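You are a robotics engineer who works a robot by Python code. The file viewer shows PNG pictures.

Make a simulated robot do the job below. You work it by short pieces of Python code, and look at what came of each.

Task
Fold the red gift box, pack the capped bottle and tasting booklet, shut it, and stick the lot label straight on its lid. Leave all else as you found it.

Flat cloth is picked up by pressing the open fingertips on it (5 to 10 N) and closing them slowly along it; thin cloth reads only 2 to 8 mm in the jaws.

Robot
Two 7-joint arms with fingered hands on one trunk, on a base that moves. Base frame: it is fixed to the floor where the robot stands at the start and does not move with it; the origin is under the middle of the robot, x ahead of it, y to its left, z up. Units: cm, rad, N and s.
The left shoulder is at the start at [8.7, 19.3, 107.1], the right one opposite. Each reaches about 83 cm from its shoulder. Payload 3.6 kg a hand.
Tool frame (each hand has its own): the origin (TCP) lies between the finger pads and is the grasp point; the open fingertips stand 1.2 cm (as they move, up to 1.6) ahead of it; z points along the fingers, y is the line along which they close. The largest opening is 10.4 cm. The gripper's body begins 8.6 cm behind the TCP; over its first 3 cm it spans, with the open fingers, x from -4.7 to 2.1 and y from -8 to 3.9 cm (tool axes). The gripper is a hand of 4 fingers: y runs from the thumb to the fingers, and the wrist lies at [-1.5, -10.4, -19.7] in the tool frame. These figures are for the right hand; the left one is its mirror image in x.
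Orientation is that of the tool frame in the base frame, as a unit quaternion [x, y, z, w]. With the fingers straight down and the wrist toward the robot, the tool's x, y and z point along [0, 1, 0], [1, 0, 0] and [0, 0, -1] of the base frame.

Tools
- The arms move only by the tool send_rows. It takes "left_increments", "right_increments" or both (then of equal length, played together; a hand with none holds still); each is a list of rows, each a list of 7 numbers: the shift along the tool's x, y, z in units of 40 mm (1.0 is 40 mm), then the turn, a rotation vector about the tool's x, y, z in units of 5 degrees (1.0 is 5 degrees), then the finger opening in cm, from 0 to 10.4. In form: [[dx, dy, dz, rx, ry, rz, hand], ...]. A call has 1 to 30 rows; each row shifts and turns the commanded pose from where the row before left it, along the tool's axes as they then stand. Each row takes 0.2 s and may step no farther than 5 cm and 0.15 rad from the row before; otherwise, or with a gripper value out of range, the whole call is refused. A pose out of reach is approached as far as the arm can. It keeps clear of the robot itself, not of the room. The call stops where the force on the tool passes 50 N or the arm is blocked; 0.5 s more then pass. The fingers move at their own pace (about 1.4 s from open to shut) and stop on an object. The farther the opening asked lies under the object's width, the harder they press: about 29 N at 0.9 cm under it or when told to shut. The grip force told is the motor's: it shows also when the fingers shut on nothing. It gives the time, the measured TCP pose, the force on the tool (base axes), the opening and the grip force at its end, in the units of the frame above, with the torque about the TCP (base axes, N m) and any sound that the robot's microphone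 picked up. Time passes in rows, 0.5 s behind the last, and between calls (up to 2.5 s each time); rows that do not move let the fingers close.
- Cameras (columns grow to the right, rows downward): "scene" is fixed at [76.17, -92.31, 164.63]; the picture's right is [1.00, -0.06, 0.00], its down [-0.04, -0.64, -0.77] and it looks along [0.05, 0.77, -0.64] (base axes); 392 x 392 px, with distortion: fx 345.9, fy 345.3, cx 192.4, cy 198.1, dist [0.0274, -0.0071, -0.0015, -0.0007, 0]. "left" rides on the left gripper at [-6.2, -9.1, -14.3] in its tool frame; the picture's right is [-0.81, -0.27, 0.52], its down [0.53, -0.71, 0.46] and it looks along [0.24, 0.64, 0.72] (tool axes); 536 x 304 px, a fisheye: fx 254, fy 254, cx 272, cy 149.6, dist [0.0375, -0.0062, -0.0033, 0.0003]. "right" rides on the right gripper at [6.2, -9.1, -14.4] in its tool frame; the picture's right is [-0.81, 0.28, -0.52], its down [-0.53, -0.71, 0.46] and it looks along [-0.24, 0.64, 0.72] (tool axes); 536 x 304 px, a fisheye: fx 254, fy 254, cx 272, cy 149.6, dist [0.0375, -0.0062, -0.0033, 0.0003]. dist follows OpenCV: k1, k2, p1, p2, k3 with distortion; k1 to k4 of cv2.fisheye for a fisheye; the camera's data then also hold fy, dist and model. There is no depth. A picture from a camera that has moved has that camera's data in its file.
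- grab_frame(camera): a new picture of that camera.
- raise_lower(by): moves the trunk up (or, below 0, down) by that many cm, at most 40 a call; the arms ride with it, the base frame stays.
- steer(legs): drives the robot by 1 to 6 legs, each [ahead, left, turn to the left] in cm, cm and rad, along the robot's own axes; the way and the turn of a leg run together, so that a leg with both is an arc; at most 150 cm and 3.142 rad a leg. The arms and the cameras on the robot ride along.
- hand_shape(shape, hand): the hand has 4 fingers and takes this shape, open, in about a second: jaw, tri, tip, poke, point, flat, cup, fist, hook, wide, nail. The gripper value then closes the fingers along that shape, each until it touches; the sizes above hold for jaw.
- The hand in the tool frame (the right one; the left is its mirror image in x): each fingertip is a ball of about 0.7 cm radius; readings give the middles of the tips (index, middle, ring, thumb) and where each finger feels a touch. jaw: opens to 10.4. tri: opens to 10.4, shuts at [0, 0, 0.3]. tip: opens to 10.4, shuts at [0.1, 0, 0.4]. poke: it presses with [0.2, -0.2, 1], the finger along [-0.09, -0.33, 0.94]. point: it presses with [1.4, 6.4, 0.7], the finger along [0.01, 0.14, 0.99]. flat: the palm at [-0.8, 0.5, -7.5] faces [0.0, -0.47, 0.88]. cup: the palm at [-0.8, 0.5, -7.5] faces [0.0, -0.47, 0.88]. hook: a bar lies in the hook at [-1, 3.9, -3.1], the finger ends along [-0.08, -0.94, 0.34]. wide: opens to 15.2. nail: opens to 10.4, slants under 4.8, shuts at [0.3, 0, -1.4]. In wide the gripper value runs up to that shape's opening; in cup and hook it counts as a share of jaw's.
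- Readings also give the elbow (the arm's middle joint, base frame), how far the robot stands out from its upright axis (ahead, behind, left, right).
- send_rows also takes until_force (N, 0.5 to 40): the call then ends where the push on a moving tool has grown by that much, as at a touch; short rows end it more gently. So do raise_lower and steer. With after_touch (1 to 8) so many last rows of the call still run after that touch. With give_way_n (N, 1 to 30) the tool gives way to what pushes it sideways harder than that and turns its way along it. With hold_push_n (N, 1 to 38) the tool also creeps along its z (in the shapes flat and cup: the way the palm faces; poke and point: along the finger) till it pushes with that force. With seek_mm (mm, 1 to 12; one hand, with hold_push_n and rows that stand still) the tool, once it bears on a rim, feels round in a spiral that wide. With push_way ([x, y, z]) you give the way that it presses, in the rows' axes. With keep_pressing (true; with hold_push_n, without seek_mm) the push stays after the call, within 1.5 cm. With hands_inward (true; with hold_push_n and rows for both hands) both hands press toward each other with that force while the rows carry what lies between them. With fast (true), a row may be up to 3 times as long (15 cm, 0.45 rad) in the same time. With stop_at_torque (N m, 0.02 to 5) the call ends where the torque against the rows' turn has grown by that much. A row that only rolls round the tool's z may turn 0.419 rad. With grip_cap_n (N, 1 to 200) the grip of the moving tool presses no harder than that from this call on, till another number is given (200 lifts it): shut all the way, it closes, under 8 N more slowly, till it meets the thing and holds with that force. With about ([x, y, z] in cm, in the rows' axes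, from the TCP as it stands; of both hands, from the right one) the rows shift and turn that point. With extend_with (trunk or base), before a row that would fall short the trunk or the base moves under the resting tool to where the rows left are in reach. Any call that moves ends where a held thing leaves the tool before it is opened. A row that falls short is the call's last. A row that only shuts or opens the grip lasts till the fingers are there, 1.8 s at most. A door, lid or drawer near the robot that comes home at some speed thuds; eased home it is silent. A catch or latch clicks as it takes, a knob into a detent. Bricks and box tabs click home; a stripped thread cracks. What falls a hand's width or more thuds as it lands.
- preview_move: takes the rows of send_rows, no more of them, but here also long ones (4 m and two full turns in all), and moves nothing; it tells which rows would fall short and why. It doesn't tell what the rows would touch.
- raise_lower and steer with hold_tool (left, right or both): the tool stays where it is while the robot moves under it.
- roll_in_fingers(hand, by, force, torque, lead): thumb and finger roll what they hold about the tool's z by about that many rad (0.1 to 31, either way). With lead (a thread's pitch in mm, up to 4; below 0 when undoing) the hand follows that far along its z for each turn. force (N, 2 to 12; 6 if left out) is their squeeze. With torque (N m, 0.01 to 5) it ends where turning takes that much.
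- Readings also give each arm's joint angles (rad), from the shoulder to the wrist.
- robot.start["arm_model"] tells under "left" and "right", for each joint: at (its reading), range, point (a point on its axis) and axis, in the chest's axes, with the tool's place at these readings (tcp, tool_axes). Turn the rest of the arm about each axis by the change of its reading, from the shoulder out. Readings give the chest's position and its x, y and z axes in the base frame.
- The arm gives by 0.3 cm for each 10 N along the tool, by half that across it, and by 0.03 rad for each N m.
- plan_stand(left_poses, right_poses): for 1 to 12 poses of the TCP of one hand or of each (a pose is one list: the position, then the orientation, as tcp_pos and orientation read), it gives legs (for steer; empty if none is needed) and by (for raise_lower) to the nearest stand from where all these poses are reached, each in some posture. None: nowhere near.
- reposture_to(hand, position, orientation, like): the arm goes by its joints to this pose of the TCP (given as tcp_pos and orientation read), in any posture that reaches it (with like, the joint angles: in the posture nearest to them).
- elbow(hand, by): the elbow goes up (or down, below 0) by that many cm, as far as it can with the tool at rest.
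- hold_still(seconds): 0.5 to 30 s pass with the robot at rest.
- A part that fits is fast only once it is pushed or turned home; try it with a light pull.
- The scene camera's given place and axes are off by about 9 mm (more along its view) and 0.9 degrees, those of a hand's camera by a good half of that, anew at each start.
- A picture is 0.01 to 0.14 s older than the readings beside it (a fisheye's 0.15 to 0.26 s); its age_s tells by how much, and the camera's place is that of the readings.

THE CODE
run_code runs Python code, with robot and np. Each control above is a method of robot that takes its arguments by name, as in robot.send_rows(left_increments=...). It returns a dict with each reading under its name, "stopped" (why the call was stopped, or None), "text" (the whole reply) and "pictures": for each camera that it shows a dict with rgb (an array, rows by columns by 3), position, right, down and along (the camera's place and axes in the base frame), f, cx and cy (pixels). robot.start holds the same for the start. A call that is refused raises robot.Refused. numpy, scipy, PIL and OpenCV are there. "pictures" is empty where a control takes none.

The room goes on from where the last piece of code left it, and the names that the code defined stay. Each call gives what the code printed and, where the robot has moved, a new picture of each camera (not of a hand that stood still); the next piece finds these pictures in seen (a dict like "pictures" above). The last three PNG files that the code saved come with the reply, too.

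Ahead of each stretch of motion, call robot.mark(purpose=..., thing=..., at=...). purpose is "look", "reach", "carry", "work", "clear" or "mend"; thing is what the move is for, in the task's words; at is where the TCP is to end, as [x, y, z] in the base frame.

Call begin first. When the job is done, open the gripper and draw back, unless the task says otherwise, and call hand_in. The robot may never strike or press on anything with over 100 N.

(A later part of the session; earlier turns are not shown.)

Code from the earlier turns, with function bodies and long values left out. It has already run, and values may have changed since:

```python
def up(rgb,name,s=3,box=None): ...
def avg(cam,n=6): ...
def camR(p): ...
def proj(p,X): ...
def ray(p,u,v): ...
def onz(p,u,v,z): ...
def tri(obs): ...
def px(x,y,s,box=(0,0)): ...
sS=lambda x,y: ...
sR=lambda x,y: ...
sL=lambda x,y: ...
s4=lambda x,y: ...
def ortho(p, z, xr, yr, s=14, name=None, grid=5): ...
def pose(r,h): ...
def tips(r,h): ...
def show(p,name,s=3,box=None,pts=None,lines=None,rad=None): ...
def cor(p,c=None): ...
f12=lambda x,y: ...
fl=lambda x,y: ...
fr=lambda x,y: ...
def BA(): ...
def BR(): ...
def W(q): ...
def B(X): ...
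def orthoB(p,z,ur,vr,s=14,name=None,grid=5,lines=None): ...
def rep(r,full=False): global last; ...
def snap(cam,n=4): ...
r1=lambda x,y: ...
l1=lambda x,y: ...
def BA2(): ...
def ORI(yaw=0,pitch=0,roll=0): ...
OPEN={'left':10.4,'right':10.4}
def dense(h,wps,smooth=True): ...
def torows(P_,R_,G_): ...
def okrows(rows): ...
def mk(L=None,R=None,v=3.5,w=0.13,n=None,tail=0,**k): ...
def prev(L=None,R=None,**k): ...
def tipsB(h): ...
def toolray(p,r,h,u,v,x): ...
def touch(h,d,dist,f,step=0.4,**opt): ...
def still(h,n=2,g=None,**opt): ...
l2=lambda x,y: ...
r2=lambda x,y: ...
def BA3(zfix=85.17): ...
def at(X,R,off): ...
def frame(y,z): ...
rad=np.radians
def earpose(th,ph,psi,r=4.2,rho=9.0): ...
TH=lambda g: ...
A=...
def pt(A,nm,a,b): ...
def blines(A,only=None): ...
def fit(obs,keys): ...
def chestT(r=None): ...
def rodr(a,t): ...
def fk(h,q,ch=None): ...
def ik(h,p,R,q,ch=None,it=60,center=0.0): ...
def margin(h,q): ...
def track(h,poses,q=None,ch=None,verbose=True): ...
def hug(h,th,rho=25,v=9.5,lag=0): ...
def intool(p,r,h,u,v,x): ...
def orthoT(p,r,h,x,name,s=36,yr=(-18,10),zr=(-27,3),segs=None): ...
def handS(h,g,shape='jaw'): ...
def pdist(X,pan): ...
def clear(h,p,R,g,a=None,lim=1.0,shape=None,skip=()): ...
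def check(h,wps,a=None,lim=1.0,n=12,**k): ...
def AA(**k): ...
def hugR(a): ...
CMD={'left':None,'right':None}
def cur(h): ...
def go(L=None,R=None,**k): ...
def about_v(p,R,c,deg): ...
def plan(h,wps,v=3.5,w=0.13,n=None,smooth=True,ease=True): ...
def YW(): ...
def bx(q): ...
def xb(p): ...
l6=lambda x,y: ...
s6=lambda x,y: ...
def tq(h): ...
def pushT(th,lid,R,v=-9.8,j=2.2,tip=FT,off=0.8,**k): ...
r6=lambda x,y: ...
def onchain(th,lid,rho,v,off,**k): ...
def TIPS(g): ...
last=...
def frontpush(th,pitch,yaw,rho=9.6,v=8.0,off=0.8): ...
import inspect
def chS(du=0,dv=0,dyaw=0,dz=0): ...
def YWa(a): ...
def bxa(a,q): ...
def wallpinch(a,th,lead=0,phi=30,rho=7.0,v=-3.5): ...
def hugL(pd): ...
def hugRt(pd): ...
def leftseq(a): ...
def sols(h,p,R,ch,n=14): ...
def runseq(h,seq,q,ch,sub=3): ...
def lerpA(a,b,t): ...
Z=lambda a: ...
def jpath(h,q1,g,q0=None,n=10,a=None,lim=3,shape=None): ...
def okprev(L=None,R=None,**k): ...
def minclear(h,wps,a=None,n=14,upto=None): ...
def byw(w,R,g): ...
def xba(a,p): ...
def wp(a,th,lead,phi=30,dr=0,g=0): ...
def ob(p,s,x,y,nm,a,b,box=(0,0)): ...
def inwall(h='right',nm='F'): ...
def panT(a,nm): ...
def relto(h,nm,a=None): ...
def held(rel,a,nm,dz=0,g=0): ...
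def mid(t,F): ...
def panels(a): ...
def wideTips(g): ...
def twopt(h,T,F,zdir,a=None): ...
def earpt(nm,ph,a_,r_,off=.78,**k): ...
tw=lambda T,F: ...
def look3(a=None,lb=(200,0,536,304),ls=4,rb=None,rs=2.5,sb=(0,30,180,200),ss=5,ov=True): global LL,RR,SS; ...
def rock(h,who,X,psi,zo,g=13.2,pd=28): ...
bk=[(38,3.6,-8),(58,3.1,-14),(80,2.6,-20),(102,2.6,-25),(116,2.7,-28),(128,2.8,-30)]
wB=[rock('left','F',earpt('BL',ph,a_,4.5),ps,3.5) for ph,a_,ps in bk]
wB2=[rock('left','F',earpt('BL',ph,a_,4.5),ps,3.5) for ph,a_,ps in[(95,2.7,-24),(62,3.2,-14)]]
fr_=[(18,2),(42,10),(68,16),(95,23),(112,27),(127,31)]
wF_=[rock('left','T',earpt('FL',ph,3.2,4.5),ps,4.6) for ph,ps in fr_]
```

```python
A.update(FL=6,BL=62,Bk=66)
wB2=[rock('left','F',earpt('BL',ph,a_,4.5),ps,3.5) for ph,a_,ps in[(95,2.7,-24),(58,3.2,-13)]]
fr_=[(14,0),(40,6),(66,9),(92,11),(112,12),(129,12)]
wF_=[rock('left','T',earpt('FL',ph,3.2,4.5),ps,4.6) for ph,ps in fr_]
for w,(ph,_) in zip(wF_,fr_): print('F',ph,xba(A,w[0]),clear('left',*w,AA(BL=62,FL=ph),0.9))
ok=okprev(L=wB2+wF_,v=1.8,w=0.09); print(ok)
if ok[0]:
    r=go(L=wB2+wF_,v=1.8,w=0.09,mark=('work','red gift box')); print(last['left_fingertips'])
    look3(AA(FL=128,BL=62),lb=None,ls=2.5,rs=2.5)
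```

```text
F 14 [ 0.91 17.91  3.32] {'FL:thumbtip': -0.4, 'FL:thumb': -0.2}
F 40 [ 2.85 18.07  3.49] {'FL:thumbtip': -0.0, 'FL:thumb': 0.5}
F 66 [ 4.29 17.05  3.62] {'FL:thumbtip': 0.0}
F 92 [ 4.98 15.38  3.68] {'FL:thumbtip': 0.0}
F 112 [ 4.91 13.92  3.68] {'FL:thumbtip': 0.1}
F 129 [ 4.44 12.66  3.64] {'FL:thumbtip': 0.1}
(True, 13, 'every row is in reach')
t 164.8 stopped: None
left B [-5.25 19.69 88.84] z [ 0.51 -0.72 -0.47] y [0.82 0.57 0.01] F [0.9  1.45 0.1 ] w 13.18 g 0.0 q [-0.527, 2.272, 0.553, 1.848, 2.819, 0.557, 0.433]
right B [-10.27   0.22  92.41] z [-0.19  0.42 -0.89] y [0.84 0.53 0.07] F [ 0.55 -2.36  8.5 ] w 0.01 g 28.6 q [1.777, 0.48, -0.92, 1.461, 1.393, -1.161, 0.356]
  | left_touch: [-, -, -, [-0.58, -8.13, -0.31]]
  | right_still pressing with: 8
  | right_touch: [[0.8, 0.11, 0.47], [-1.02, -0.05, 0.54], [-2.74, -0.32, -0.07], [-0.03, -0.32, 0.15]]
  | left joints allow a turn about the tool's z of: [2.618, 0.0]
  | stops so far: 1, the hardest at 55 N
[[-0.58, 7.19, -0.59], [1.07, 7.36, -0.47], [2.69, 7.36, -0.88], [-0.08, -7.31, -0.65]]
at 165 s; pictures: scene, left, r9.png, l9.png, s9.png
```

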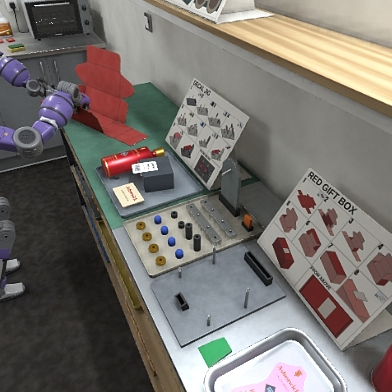

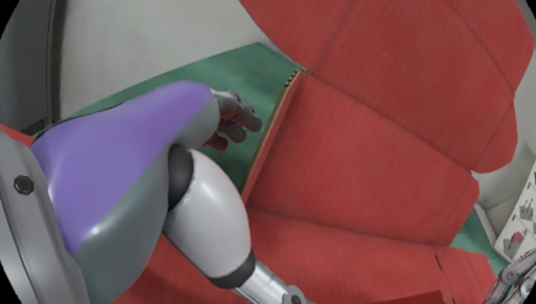

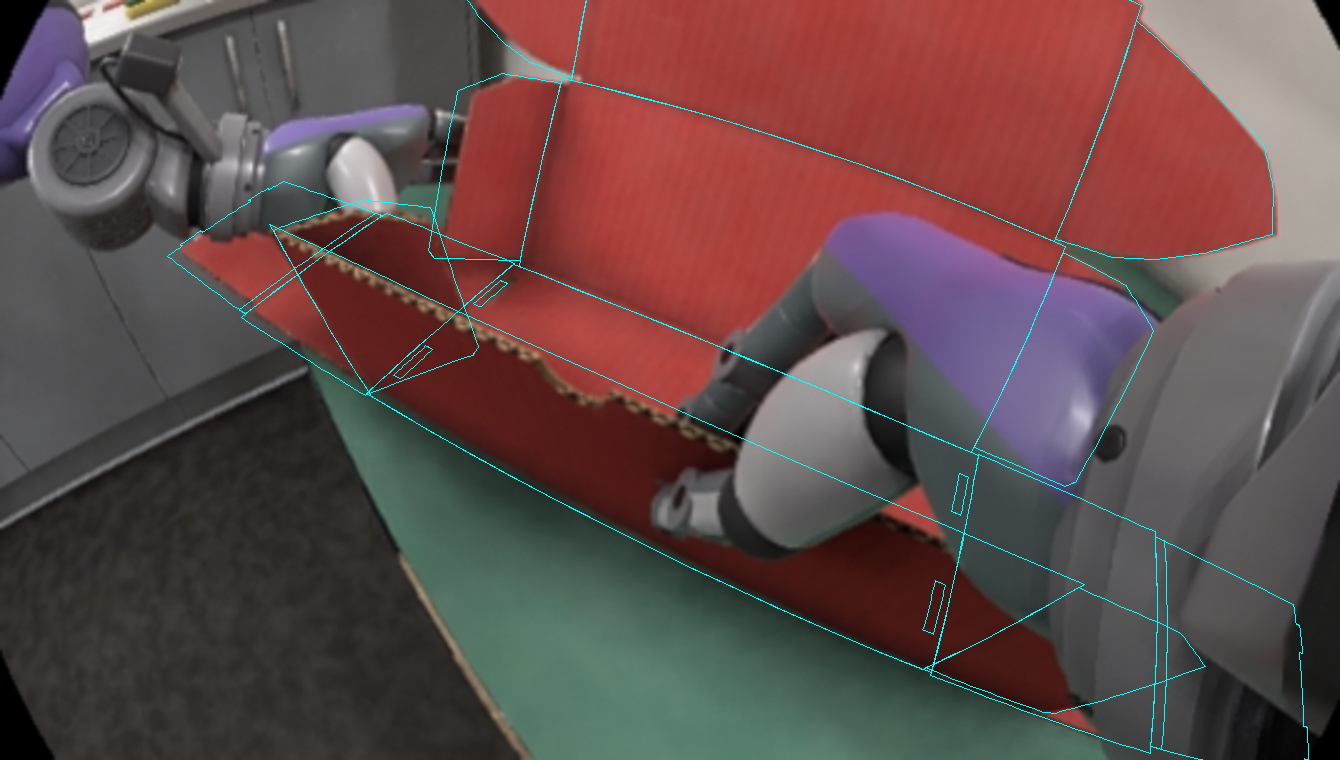

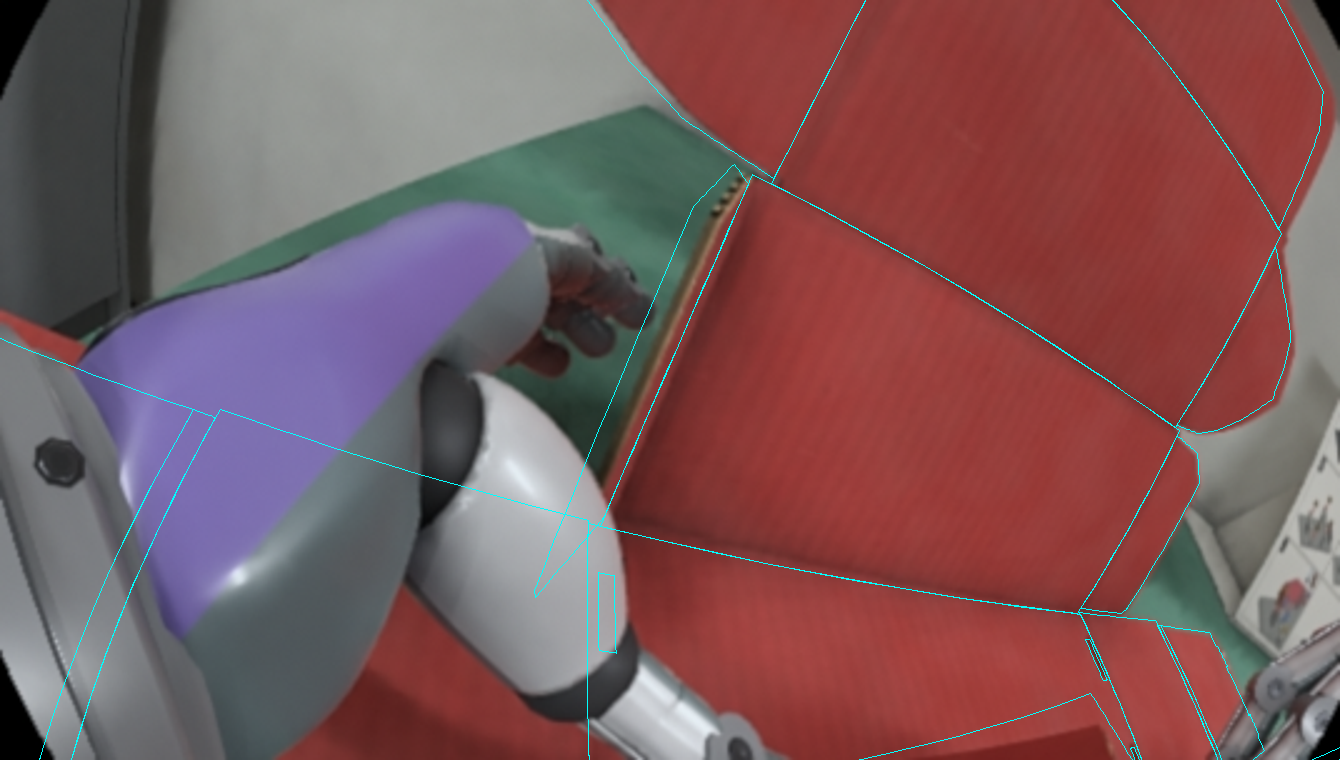

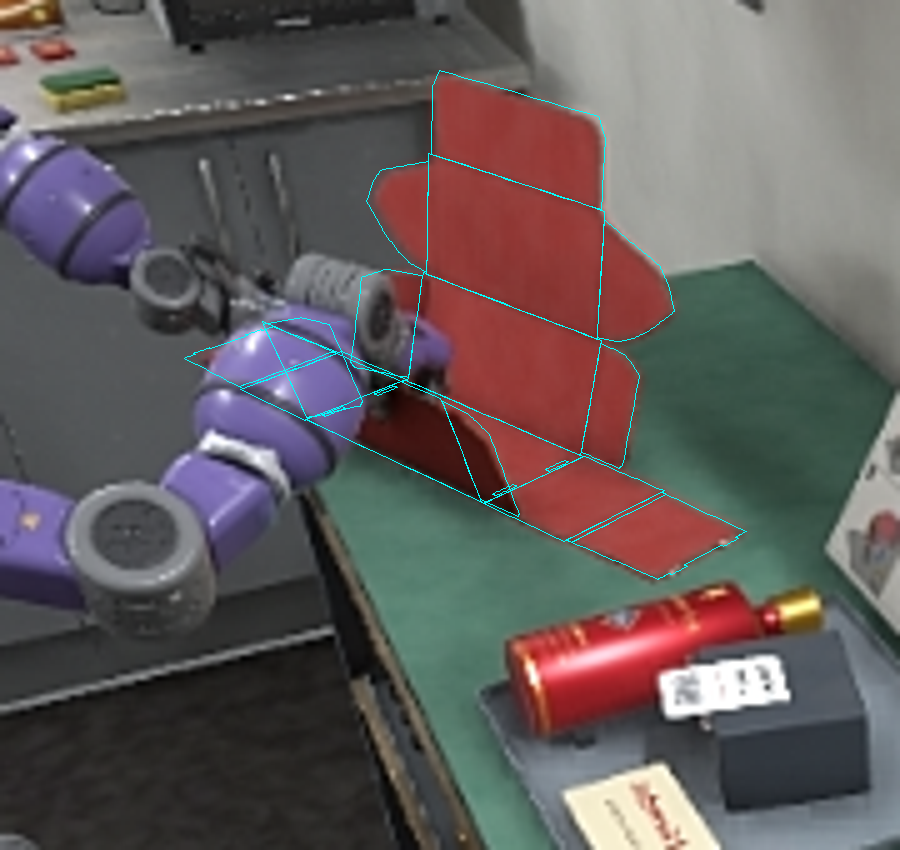

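```python
A.update(FL=70,BL=72,Bk=66,F=79.5)
def mir(h): return 1 if h=='left' else -1
def sidepose(h,tipv,tipz,u,pd,rollq,g,a=None,which='mid'):
    "fingers point inward, pitched down by pd; rollq 0: y=+U (flat hand side up) .. 90: fingers on top, thumb below"
    a=a or A; sv=mir(h); z=np.array([0,-sv*np.cos(rad(pd)),-np.sin(rad(pd))]); upv=np.array([0,-sv*np.sin(rad(pd)),np.cos(rad(pd))])
    y=np.cos(rad(rollq))*np.array([1,0,0])+np.sin(rad(rollq))*upv; R=YWa(a)*frame(y,z)
    tp=wideTips(g)*([-1,1,1] if h=='left' else 1); off={'mid':(tp[0]+tp[3])/2,'T':tp[3],'F':tp[0]}[which]
    return (at(bxa(a,[u,sv*tipv,tipz]),R,off),R,g)
def onflap(h,th,r_,u,pd,rollq,g,which='mid',off=.85):
    t=rad(th); return sidepose(h,14.2+r_*np.cos(t)+off*np.sin(t),r_*np.sin(t)-off*np.cos(t),u,pd,rollq,g,which=which)
h='left'
back=[rock('left','T',earpt('FL',95,3.2,4.5),11,4.6),rock('left','T',earpt('FL',55,3.4,4.5),8,5.2)]
out=[sidepose(h,27,6.5,0,22,0,7),sidepose(h,38,5,-3,14,0,1.5),sidepose(h,41,1,-3.5,10,0,.6),sidepose(h,39.5,-2.4,-3.5,8,0,.6),sidepose(h,35.4,-2.2,-3.5,8,0,.6)]
lift=[onflap(h,8,21,-3.5,8,0,.6),onflap(h,25,19.5,-3,10,0,.6),onflap(h,45,16.5,-2,15,15,1.5),onflap(h,62,13,-1.5,22,50,2.5,'T'),onflap(h,77,10.5,-1,27,80,2.5,'T'),onflap(h,88,10,-1,30,90,2.5,'T',.75)]
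def wedge(h,P,zt,g=2.5,vt=14.95,u=-1): return sidepose(h,vt,zt,u,90-P,90,g,which='T')
roll=[wedge(h,40,9.8),wedge(h,20,9),wedge(h,10,7),wedge(h,2,5.0)]
print(okprev(L=back+out)); print(okprev(L=back+out+lift+roll))
q=track('left',back+out)
for q1 in sols('left',*out[2][:2],chestT(),16):
    o,q2=runseq('left',[w[:2] for w in out[2:]+lift+roll],q1,chestT()); print(q1,o,q2)
```

```text
(True, 14, 'every row is in reach')
(True, 38, 'every row is in reach')
left [-5.73 21.94 88.87] err 0.00 margin 0.21 [-0.4   2.36  0.31  1.84  2.59  0.57  0.78] elbow [-41.75  40.74 117.91] wrist [-24.59  31.05  96.7 ]
left [-7.82 23.75 89.15] err 0.00 margin 0.32 [-0.36  2.25  0.27  1.87  2.41  0.55  0.79] elbow [-44.24  43.19 117.26] wrist [-26.47  33.68  96.47]
left [-14.91  31.54  91.52] err 0.00 margin 0.69 [ 0.05  1.87 -0.03  1.82  1.12  0.37  1.82] elbow [-55.    49.32 114.04] wrist [-31.58  45.19  97.52]
left [-21.74  40.61  89.95] err 0.00 margin 0.69 [ 0.3   1.88 -0.58  1.65  1.02  0.86  1.97] elbow [-57.54  49.72 114.62] wrist [-38.66  54.86  93.27]
left [-23.3   43.18  85.92] err 0.00 margin 0.85 [ 0.12  1.71 -0.43  1.48  0.9   0.97  2.04] elbow [-58.36  50.57 109.38] wrist [-40.29  57.59  87.87]
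left [-22.75  41.77  82.51] err 0.00 margin 0.85 [ 0.34  1.47 -0.47  1.42  0.61  0.86  2.15] elbow [-60.74  50.45 102.86] wrist [-39.75  56.24  83.77]
left [-21.23  37.96  82.71] err 0.00 margin 0.93 [ 0.49  1.47 -0.6   1.53  0.67  0.74  2.07] elbow [-60.25  50.39 102.66] wrist [-38.23  52.43  83.97]
[ 2.37  0.65  2.44  1.48 -1.17 -1.87 -1.23] ['0.0/0.12', '0.0/0.07', '0.0/0.06', '0.0/0.08', '0.0/0.14', '0.0/0.09', '0.1/0.00', '0.5/0.00', '0.5/0.00', '0.2/0.00', '0.0/0.09', '0.0/0.05', '0.1/0.00'] [ 2.49 -0.4   2.03  1.37 -1.34 -1.65 -2.09]
[ 0.15  1.7  -0.45  1.48 -2.26 -0.96 -1.1 ] ['0.0/0.74', '0.0/0.58', '0.0/0.59', '0.0/0.64', '0.0/0.55', '0.0/0.57', '0.0/0.51', '0.0/0.36', '0.0/0.30', '0.0/0.19', '0.1/0.00', '1.3/0.00', '4.5/0.00'] [-0.3   2.57  0.29  1.38 -2.86 -0.77 -1.54]
[ 0.32  1.67 -0.57  1.48  0.82  0.93  2.08] ['0.0/0.89', '0.0/0.86', '0.0/0.89', '0.0/0.87', '0.0/0.71', '0.0/0.66', '0.0/0.59', '0.0/0.41', '0.0/0.36', '0.0/0.33', '0.0/0.24', '0.0/0.20', '0.0/0.15'] [-0.5   2.42  0.81  1.37 -0.5   0.82  2.07]
[ 0.61  0.53  0.81  1.48  1.72 -1.36  0.24] ['0.0/0.68', '0.0/0.71', '0.0/0.75', '0.0/0.81', '0.0/0.71', '0.0/0.66', '0.0/0.72', '0.0/0.65', '0.0/0.61', '0.0/0.62', '0.0/0.63', '0.0/0.64', '0.0/0.64'] [ 1.83  0.76 -0.95  1.37  1.68 -1.36 -0.68]
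[-0.43  1.44  0.44  1.48  0.42  0.79  2.33] ['0.0/0.67', '0.0/0.57', '0.0/0.59', '0.0/0.74', '0.0/0.66', '0.0/0.66', '0.0/0.59', '0.0/0.41', '0.0/0.36', '0.0/0.33', '0.0/0.24', '0.0/0.20', '0.0/0.15'] [-0.5   2.42  0.81  1.37 -0.5   0.82  2.07]
[ 0.57  0.56  0.78  1.48 -1.38  1.32 -2.91] ['0.0/0.09', '0.0/0.00', '0.0/0.02', '0.0/0.11', '0.0/0.27', '0.0/0.28', '9.4/0.00', '21.6/0.00', '25.1/0.00', '23.9/0.00', '20.4/0.00', '18.2/0.00', '17.4/0.00'] [ 1.79  0.69 -0.82  1.31 -1.56  1.44 -3.  ]
at 165 s; pictures: scene
```

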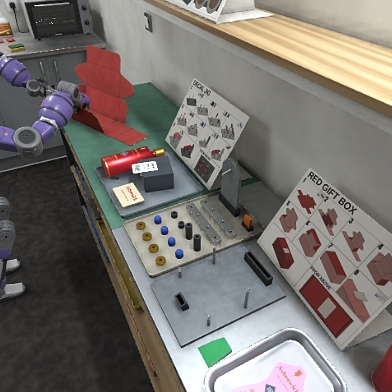

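```python
Sc=cor(SS)
def onzB(p,uv,z):
    d=ray(p,uv) if len(inspect.signature(ray).parameters)==2 else ray(p,*uv); d=np.array(d).ravel(); o=np.array(p['position']); return B(o+d*(z-o[2])/d[2])
print(onzB(Sc,(2,172),0),onzB(Sc,(64,157),0))
for w in back+out: print(xba(A,w[0]),clear('left',*w,A,1.0))
W_=back+out[:4]
r=go(L=W_,v=3.0,w=0.11,mark=('reach','red gift box')); print(last['left_fingertips'])
look3(lb=None,ls=2.5,rs=2.5)
```

```text
[-59.7  121.71   0.  ] [ -9.99 120.2    0.  ]
[ 4.98 15.14  3.7 ] {'FL:thumb': -0.5, 'FL:thumbtip': -0.4}
[ 3.7  17.6   3.98] {}
[-0.   27.46  6.35] {}
[-3.   38.41  4.78] {}
[-3.5  41.37  0.75] {}
[-3.5  39.86 -2.66] {}
[-3.5  35.76 -2.46] {'iL:indextip': 0.6, 'iL:index': 1.0}
t 168.1 stopped: None
left B [-14.34  30.56  91.51] z [ 0.36 -0.85 -0.39] y [0.92 0.39 0.  ] F [-0.45 -0.01 -0.1 ] w 6.21 g 0.1 q [-1.175, 1.618, 1.457, 1.85, 2.862, -0.131, -0.108]
right B [-10.31   0.24  92.42] z [-0.2   0.42 -0.89] y [0.84 0.53 0.06] F [-0.13 -0.05  7.2 ] w 0.01 g 28.9 q [1.784, 0.48, -0.922, 1.459, 1.4, -1.166, 0.354]
  | left hand out of reach, approached as far as the arm can: row 7 (row 7: joint 1, 5 at its end (1 is at the shoulder); short by 2.6 cm and 0.035 rad)
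  | right_still pressing with: 8
  | right_touch: [[0.77, 0.1, 0.58], [-1.03, -0.01, 0.43], [-2.61, -0.24, -0.09], [-0.06, -0.32, 0.17]]
  | left joints allow a turn about the tool's z of: [0.0, 0.0]
  | stops so far: 1, the hardest at 55 N
[[-0.61, 3.79, 0.42], [1.11, 3.78, 0.4], [2.73, 3.93, 0.01], [-0.03, -3.87, 0.4]]
at 168 s; pictures: scene, left, r9.png, l9.png, s9.png
```

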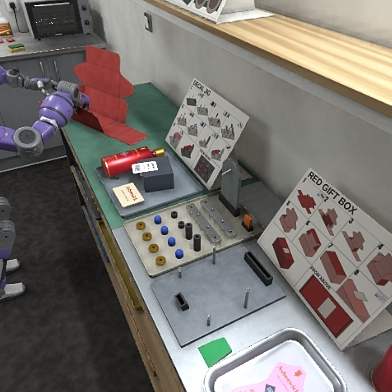

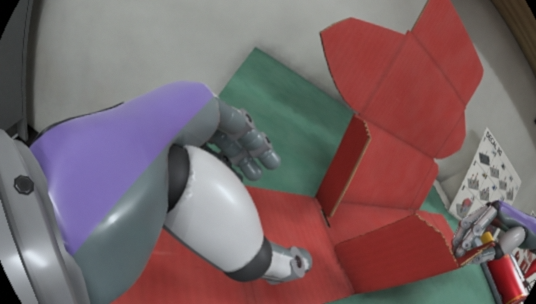

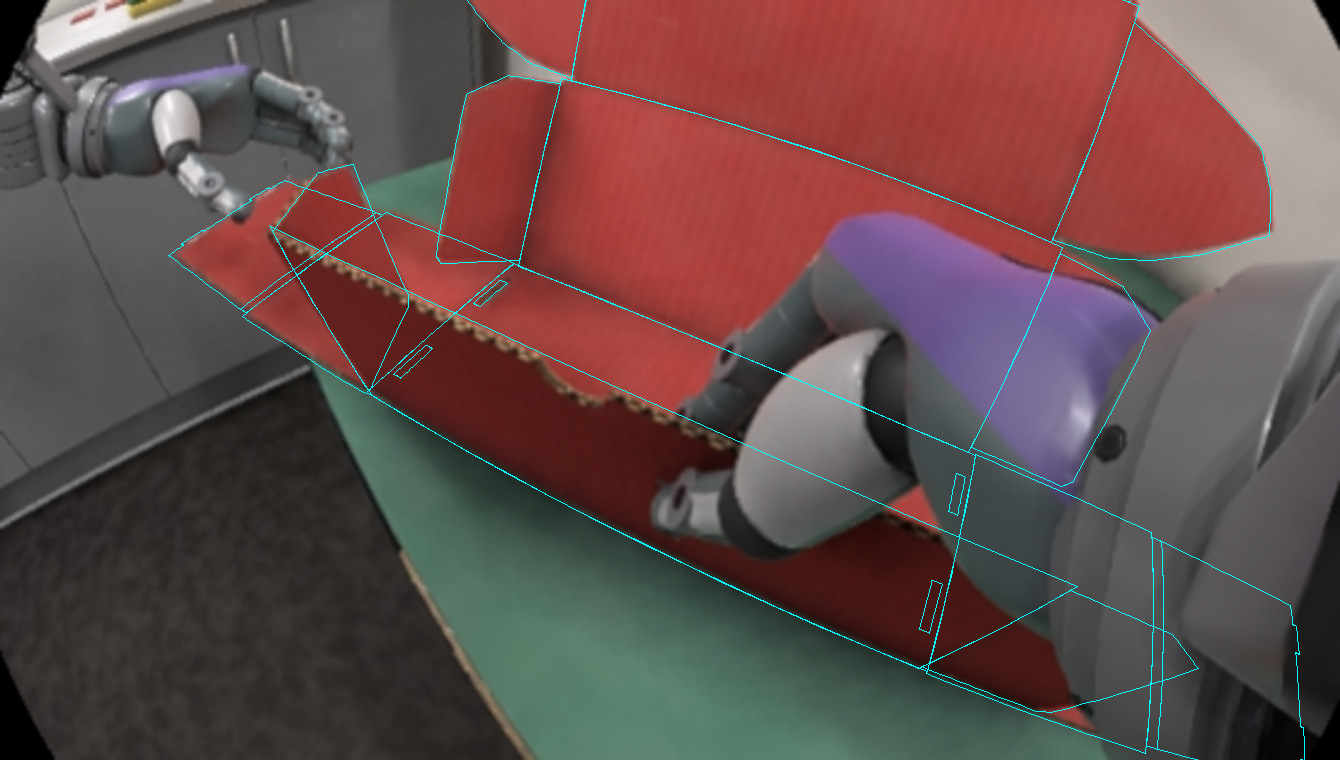

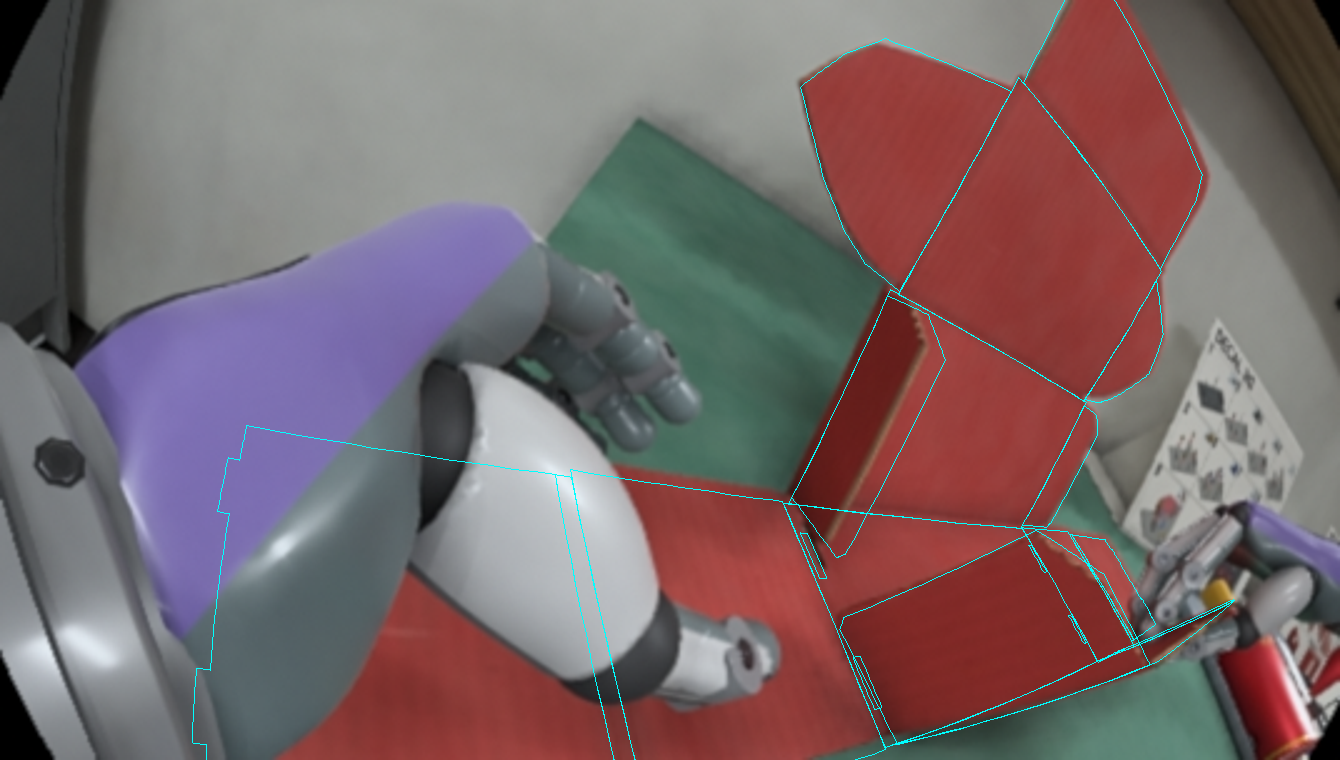

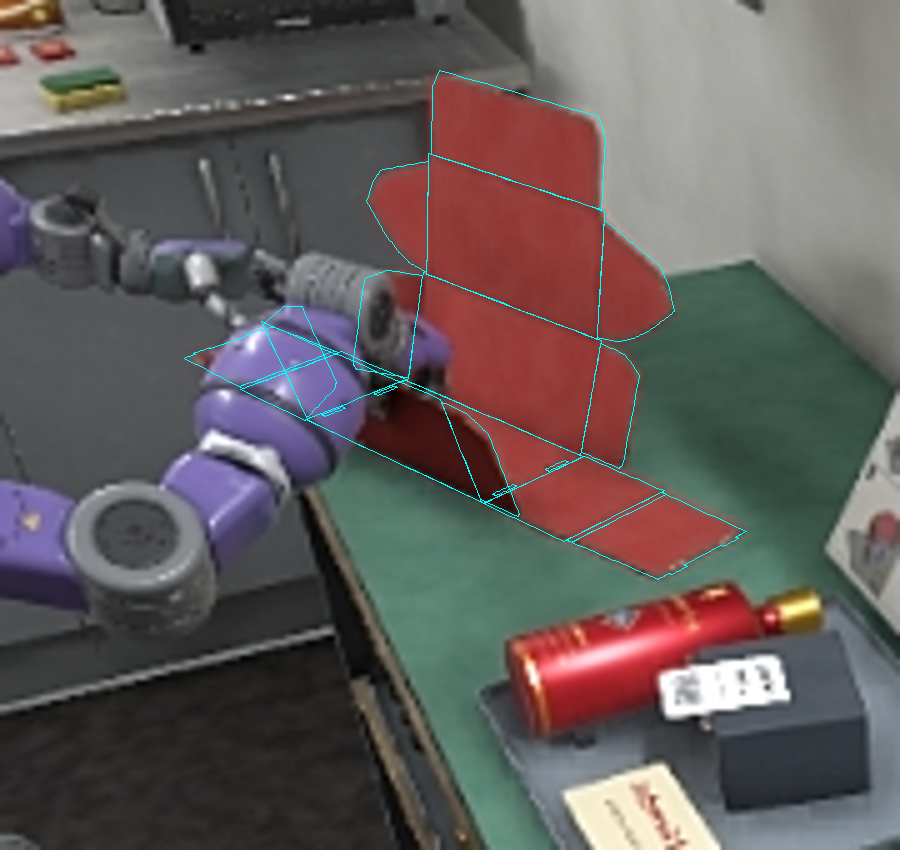

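```python
OPEN['left']=6.2; CMD['left']=None
tgt=sidepose('left',40,6.5,-3,14,0,6.2)
for like in([0.61,0.53,0.81,1.48,1.72,-1.36,0.24],[0.7,0.9,0.1,1.6,1.5,-.8,0.8],[0.5,1.3,-.2,1.6,1.0,-.2,1.6]):
    q1,e=ik('left',tgt[0],tgt[1],like,center=.02); print('----',q1,e); jpath('left',q1,6.2,lim=4,n=8)
    print(runseq('left',[w[:2] for w in out[2:]+lift+roll],q1,chestT()))
```

```text
---- [ 0.6   0.64  0.78  1.62  1.69 -1.32  0.42] 1.5984987463633424e-14
0.0 [-14.24  30.44  91.39] z [ 0.36 -0.85 -0.39] el [-57.94  50.39 106.33] wr [-31.14  43.66  97.68] {'oL:ringtip': 3.3, 'sL:ringtip': 3.0, 'iL:ringtip': 2.9, 'table:ringtip': 3.1}
0.1 [-15.78  35.42  96.44] z [ 0.39 -0.82 -0.42] el [-61.63  50.72 106.94] wr [-33.2   48.26 102.04] {}
0.2 [-18.39  40.06  99.71] z [ 0.43 -0.79 -0.43] el [-65.24  50.57 105.89] wr [-36.35  52.31 104.94] {}
0.4 [-21.42  44.05 101.05] z [ 0.47 -0.77 -0.44] el [-68.14  49.93 103.29] wr [-39.89  55.63 106.03] {}
0.5 [-24.17  46.99 100.55] z [ 0.49 -0.76 -0.43] el [-69.82  48.79  99.51] wr [-43.02  58.06 105.31] {}
0.6 [-26.    48.52  98.58] z [ 0.5  -0.77 -0.4 ] el [-69.91  47.17  95.03] wr [-44.97  59.46 103.09] {}
0.8 [-26.38  48.33  95.82] z [ 0.49 -0.8  -0.36] el [-68.23  45.08  90.49] wr [-45.15  59.74 100.01] {}
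0.9 [-25.14  46.3   93.14] z [ 0.44 -0.85 -0.3 ] el [-64.82  42.55  86.51] wr [-43.27  58.84  96.92] {}
1.0 [-22.5   42.5   91.46] z [ 0.36 -0.9  -0.24] el [-59.95  39.62  83.69] wr [-39.41  56.75  94.78] {}
(['0.0/0.69', '0.0/0.71', '0.0/0.75', '0.0/0.81', '0.0/0.71', '0.0/0.66', '0.0/0.72', '0.0/0.65', '0.0/0.60', '0.0/0.62', '0.0/0.63', '0.0/0.64', '0.0/0.64'], array([ 1.84,  0.77, -0.95,  1.37,  1.68, -1.37, -0.68]))
---- [ 0.37  0.84  0.67  1.62  1.97 -1.05  0.34] 4.6280895452771566e-14
0.0 [-14.24  30.44  91.39] z [ 0.36 -0.85 -0.39] el [-57.94  50.39 106.33] wr [-31.14  43.66  97.68] {'oL:ringtip': 3.3, 'sL:ringtip': 3.0, 'iL:ringtip': 2.9, 'table:ringtip': 3.1}
0.1 [-15.4   34.75  94.85] z [ 0.39 -0.83 -0.41] el [-60.89  50.69 106.88] wr [-32.77  47.54 100.75] {}
0.2 [-17.25  38.74  97.23] z [ 0.42 -0.8  -0.42] el [-63.82  50.68 106.28] wr [-35.08  51.02 102.84] {}
0.4 [-19.45  42.15  98.38] z [ 0.45 -0.79 -0.42] el [-66.38  50.35 104.56] wr [-37.66  53.97 103.72] {}
0.5 [-21.58  44.72  98.3 ] z [ 0.46 -0.79 -0.41] el [-68.22  49.69 101.89] wr [-40.06  56.26 103.37] {}
0.6 [-23.23  46.19  97.17] z [ 0.47 -0.8  -0.38] el [-69.06  48.69  98.54] wr [-41.77  57.75 101.9 ] {}
0.8 [-24.03  46.36  95.32] z [ 0.46 -0.82 -0.34] el [-68.74  47.37  94.84] wr [-42.39  58.37  99.65] {}
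0.9 [-23.79  45.13  93.23] z [ 0.42 -0.86 -0.29] el [-67.15  45.72  91.16] wr [-41.64  58.05  97.09] {}
1.0 [-22.5   42.5   91.46] z [ 0.36 -0.9  -0.24] el [-64.35  43.77  87.89] wr [-39.41  56.75  94.78] {}
(['0.0/0.81', '0.0/0.74', '0.0/0.76', '0.0/0.81', '0.0/0.71', '0.0/0.66', '0.0/0.72', '0.0/0.65', '0.0/0.60', '0.0/0.62', '0.0/0.63', '0.0/0.64', '0.0/0.64'], array([ 1.84,  0.77, -0.95,  1.37,  1.68, -1.37, -0.68]))
---- [ 0.29  1.96 -0.64  1.62  1.06  0.97  2.  ] 2.244660446283605e-14
0.0 [-14.24  30.44  91.39] z [ 0.36 -0.85 -0.39] el [-57.94  50.39 106.33] wr [-31.14  43.66  97.68] {'oL:ringtip': 3.3, 'sL:ringtip': 3.0, 'iL:ringtip': 2.9, 'table:ringtip': 3.1}
0.1 [-12.72  32.36  87.97] z [ 0.44 -0.79 -0.43] el [-56.68  50.18 106.36] wr [-30.75  43.25  95.48] {'oL:middletip': 2.1, 'oL:thumbtip': 2.2, 'oL:ringtip': 2.7, 'oL:indextip': 2.8, 'oL:thumb': 3.8, 'sL:middletip': 1.5, 'sL:ringtip': 2.0, 'sL:thumbtip': 2.1, 'sL:indextip': 2.5, 'sL:thumb': 3.4, 'iL:ringtip': -0.6, 'iL:ring': 0.6, 'iL:middletip': 0.7, 'iL:thumbtip': 2.1, 'iL:palm': 2.1, 'iL:indextip': 2.3, 'iL:middle': 2.7, 'iL:thumb': 2.8, 'iL:index': 4.0, 'table:ringtip': -0.4}
0.2 [-11.53  34.39  86.14] z [ 0.52 -0.73 -0.44] el [-55.53  49.96 106.87] wr [-30.61  43.23  93.75] {'oL:thumbtip': 1.5, 'oL:thumb': 3.4, 'oL:indextip': 3.4, 'oL:middletip': 3.7, 'sL:thumbtip': 0.9, 'sL:thumb': 2.8, 'sL:indextip': 3.0, 'sL:middletip': 3.2, 'iL:ring': -0.4, 'iL:thumbtip': 0.2, 'iL:ringtip': 0.4, 'iL:palm': 0.5, 'iL:thumb': 1.0, 'iL:middletip': 1.2, 'iL:indextip': 1.7, 'iL:middle': 1.8, 'iL:index': 2.6, 'iL:flange': 2.8, 'table:ringtip': -2.1}
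0.4 [-10.79  36.3   85.84] z [ 0.59 -0.69 -0.42] el [-54.61  49.74 107.84] wr [-30.77  43.81  92.53] {'oL:thumbtip': 2.6, 'sL:thumbtip': 1.9, 'sL:thumb': 3.7, 'iL:thumbtip': -0.3, 'iL:ring': -0.1, 'iL:thumb': 0.4, 'iL:palm': 0.9, 'iL:ringtip': 1.5, 'iL:middle': 2.0, 'iL:flange': 2.4, 'iL:middletip': 2.6, 'iL:indextip': 2.9, 'iL:index': 3.0}
0.5 [-10.77  37.87  86.7 ] z [ 0.62 -0.68 -0.38] el [-54.05  49.54 109.2 ] wr [-31.29  45.11  91.85] {'sL:thumbtip': 3.4, 'iL:thumbtip': 0.3, 'iL:thumb': 0.9, 'iL:ring': 1.4, 'iL:ringtip': 2.2, 'iL:palm': 2.4, 'iL:flange': 3.2, 'iL:middle': 3.2, 'iL:middletip': 3.4, 'iL:indextip': 3.9}
0.6 [-11.75  39.06  88.18] z [ 0.62 -0.71 -0.32] el [-53.93  49.37 110.86] wr [-32.28  47.17  91.76] {'iL:thumbtip': 1.6, 'iL:thumb': 2.1, 'iL:ring': 2.7, 'iL:ringtip': 2.7, 'iL:middletip': 3.7}
0.8 [-13.96  40.04  89.7 ] z [ 0.57 -0.77 -0.28] el [-54.34  49.22 112.71] wr [-33.85  49.93  92.27] {'iL:ringtip': 2.7, 'iL:thumbtip': 3.1, 'iL:thumb': 3.5, 'iL:ring': 3.6, 'iL:middletip': 3.8}
0.9 [-17.54  41.1   90.85] z [ 0.48 -0.84 -0.26] el [-55.32  49.07 114.64] wr [-36.18  53.21  93.32] {'iL:ringtip': 2.8}
1.0 [-22.5   42.5   91.46] z [ 0.36 -0.9  -0.24] el [-56.9   48.9  116.48] wr [-39.41  56.75  94.78] {}
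(['0.0/0.84', '0.0/0.83', '0.0/0.86', '0.0/0.87', '0.0/0.71', '0.0/0.66', '0.0/0.60', '0.0/0.42', '0.0/0.37', '0.0/0.34', '0.0/0.24', '0.0/0.20', '0.0/0.15'], array([-0.49,  2.42,  0.81,  1.37, -0.5 ,  0.83,  2.07]))
at 168 s; pictures: none, as the robot has not moved
```

```python
def repose(h,w,like,mark):
    robot.mark(purpose=mark[0],thing=mark[1],at=[round(float(x),1) for x in W(w[0])])
    r=rep(robot.reposture_to(hand=h,position=[float(x) for x in W(w[0])],orientation=[float(x) for x in (BR()*w[1]).as_quat()],like=[float(x) for x in like])); CMD[h]=None; return r
r=repose('left',tgt,[0.4,0.82,0.66,1.62,1.93,-1.07,0.36],('reach','red gift box'))
print(okprev(L=out[2:])); print(okprev(L=out[2:]+lift+roll))
look3(lb=None,ls=2.5,rs=2)
```

```text
t 170.9 stopped: None
left B [-22.53  42.5   91.5 ] z [ 0.36 -0.9  -0.24] y [0.93 0.37 0.  ] F [0.03 0.54 0.6 ] w 6.22 g 0.1 q [0.162, 1.004, 0.614, 1.621, 2.26, -0.853, 0.197]
right B [-10.31   0.24  92.42] z [-0.2   0.42 -0.89] y [0.84 0.53 0.06] F [-1.1 -0.7  7.4] w 0.01 g 28.8 q [1.789, 0.483, -0.929, 1.459, 1.403, -1.162, 0.358]
  | right_still pressing with: 8
  | right_touch: [[0.8, 0.06, 0.44], [-1.0, 0.05, 0.58], [-2.79, -0.26, -0.13], [-0.04, -0.3, 0.16]]
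  | stops so far: 1, the hardest at 55 N
(True, 8, 'every row is in reach')
(True, 31, 'every row is in reach')
at 171 s; pictures: scene, left, r9.png, l9.png, s9.png
```

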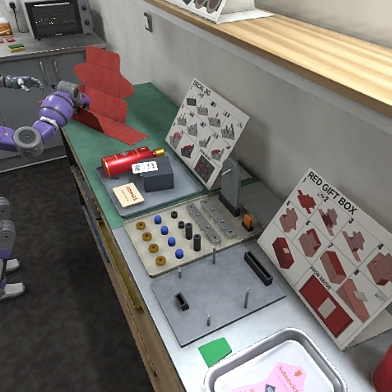

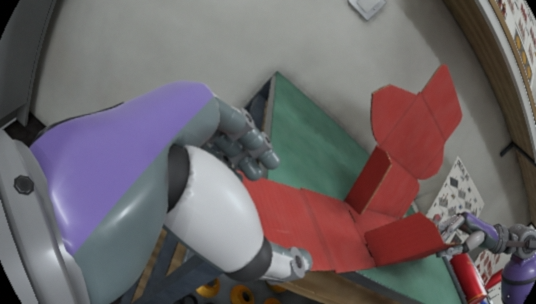

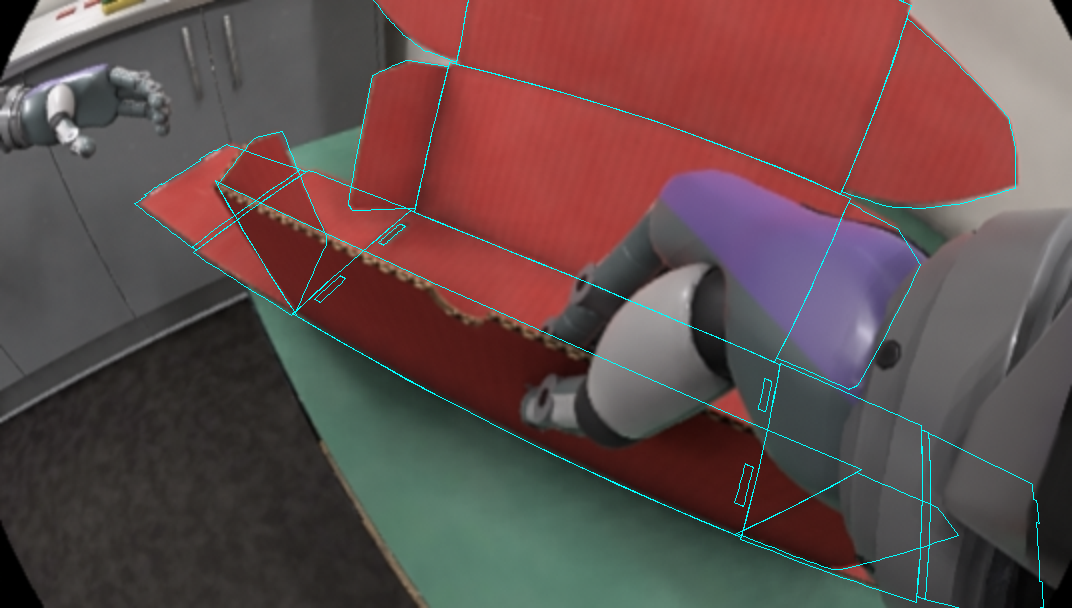

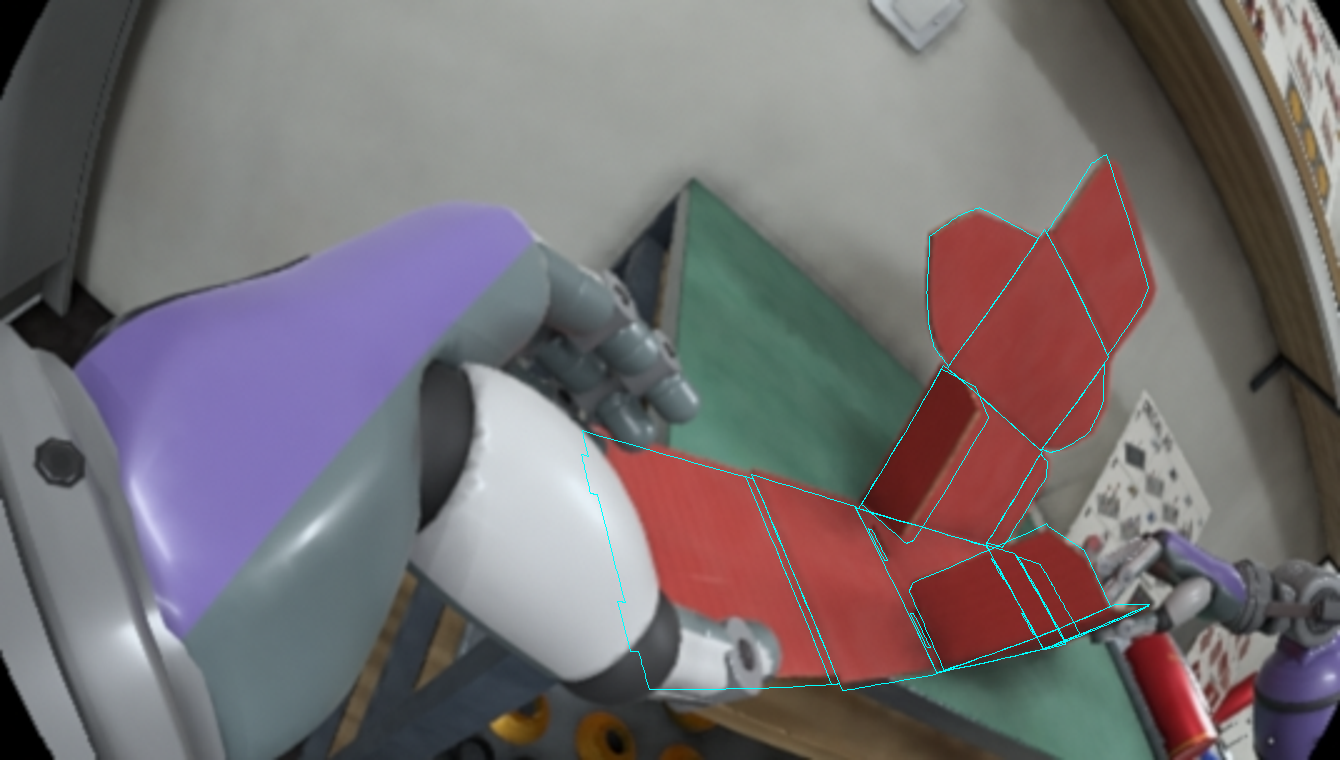

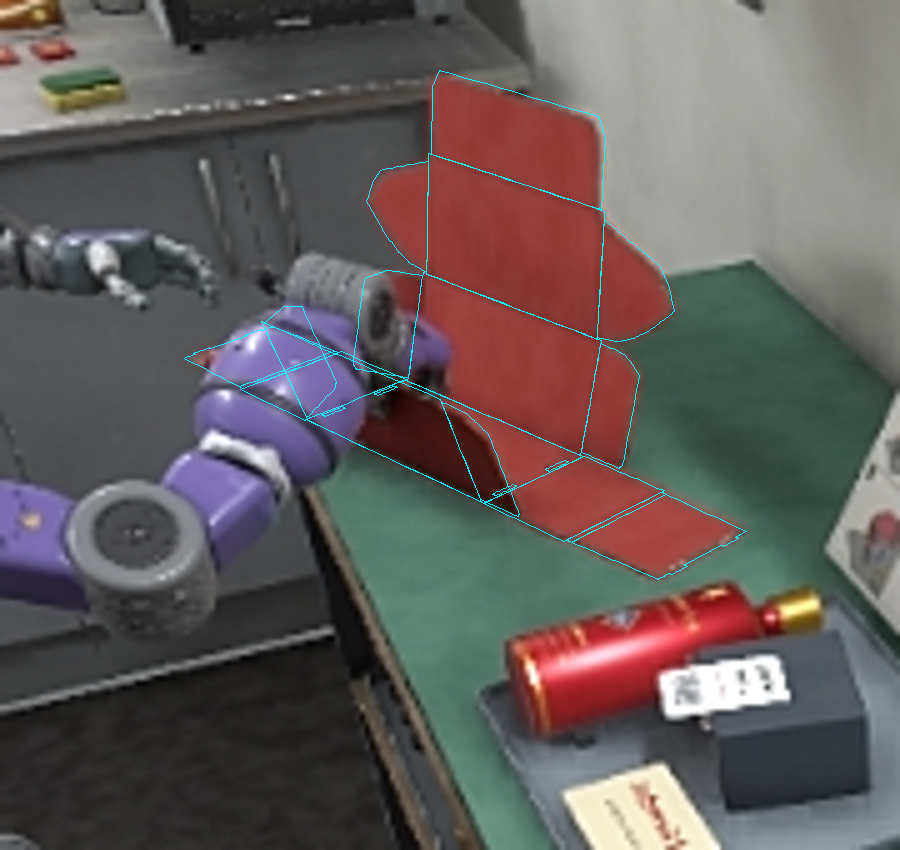

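```python
Lc=cor(LL); f25=lambda x,y:((x+.5)/2.5-.5,(y+.5)/2.5-.5)
e=[onzB(Lc,f25(*q),85) for q in[(690,185),(669,445),(895,679),(1080,752)]]; print(e)
a_,b_=np.linalg.lstsq(np.array([e[1]-e[0],e[2]-e[3]]).T[:2],(e[2]-e[0])[:2],rcond=None)[0]; TC=e[0]+a_*(e[1]-e[0]); print('corner',TC,xba(A,TC))
for w in out[2:]+lift[:2]:
    tp=w[0]+w[1].apply(wideTips(w[2])*[-1,1,1]); print(tp[[0,2,3]].round(1).tolist())
```

```text
[array([38.89, 35.75, 85.  ]), array([-10.29,  37.96,  85.  ]), array([-17.66,  22.02,  85.  ]), array([-16.8 ,  -8.82,  85.  ])]
corner [-18.12  38.31  85.  ] [-0.48 34.94 -0.17]
[[-22.2, 43.1, 86.5], [-22.5, 43.9, 83.2], [-24.1, 42.5, 85.9]]
[[-21.6, 41.7, 83.1], [-21.9, 42.4, 79.8], [-23.6, 41.1, 82.5]]
[[-20.1, 37.9, 83.3], [-20.4, 38.6, 80.0], [-22.1, 37.3, 82.7]]
[[-20.0, 37.7, 87.6], [-20.3, 38.4, 84.2], [-22.0, 37.1, 86.9]]
[[-18.5, 35.2, 92.9], [-18.8, 36.0, 89.7], [-20.4, 34.6, 92.3]]
at 171 s; pictures: none, as the robot has not moved
```

```python
W_=[(out[2][0],out[2][1],2.0)]+out[3:]
r=go(L=W_,v=2.6,mark=('reach','red gift box'))
if not r['stopped'] and np.linalg.norm(last['left_force'])<3:
    r=go(L=lift[:3],v=2.4,mark=('work','red gift box'))
look3(AA(oL=45),lb=None,ls=2.5,rs=2.5)
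```

```text
t 173.0 stopped: None
left B [-21.2   37.82  82.6 ] z [ 0.37 -0.92 -0.14] y [0.93 0.37 0.  ] F [ 0.37 -0.39  0.1 ] w 0.5 g 0.1 q [0.33, 0.784, 0.38, 1.536, 2.244, -0.829, 0.0]
right B [-10.31   0.24  92.41] z [-0.2   0.42 -0.89] y [0.84 0.53 0.06] F [-0.24 -1.21  8.1 ] w 0.01 g 28.9 q [1.785, 0.483, -0.93, 1.459, 1.403, -1.159, 0.356]
  | right_still pressing with: 8
  | right_touch: [[0.74, 0.03, 0.47], [-0.99, -0.05, 0.58], [-2.63, -0.26, -0.1], [0.04, -0.31, 0.24]]
  | left joints allow a turn about the tool's z of: [1.396, -2.443]
  | stops so far: 1, the hardest at 55 N
t 175.3 stopped: None
left B [-16.35  30.54  96.13] z [ 0.35 -0.9  -0.26] y [0.92 0.29 0.25] F [-0.14  0.4  -0.5 ] w 1.61 g 0.1 q [0.473, 1.037, 0.246, 1.848, 2.103, -0.525, 0.222]
right B [-10.24   0.37  92.42] z [-0.2   0.42 -0.89] y [0.84 0.54 0.06] F [-0.02 -0.98  7.7 ] w 0.01 g 28.5 q [1.787, 0.483, -0.929, 1.459, 1.403, -1.161, 0.356]
  | left_touch: [[-0.91, 1.67, 1.14], -, -, -]
  | right_still pressing with: 8
  | right_touch: [[0.56, 0.09, 0.54], [-0.96, -0.06, 0.45], [-2.67, -0.32, -0.06], [0.01, -0.31, 0.12]]
  | left joints allow a turn about the tool's z of: [1.92, -3.142]
  | stops so far: 1, the hardest at 55 N
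at 175 s; pictures: scene, left, r9.png, l9.png, s9.png
```

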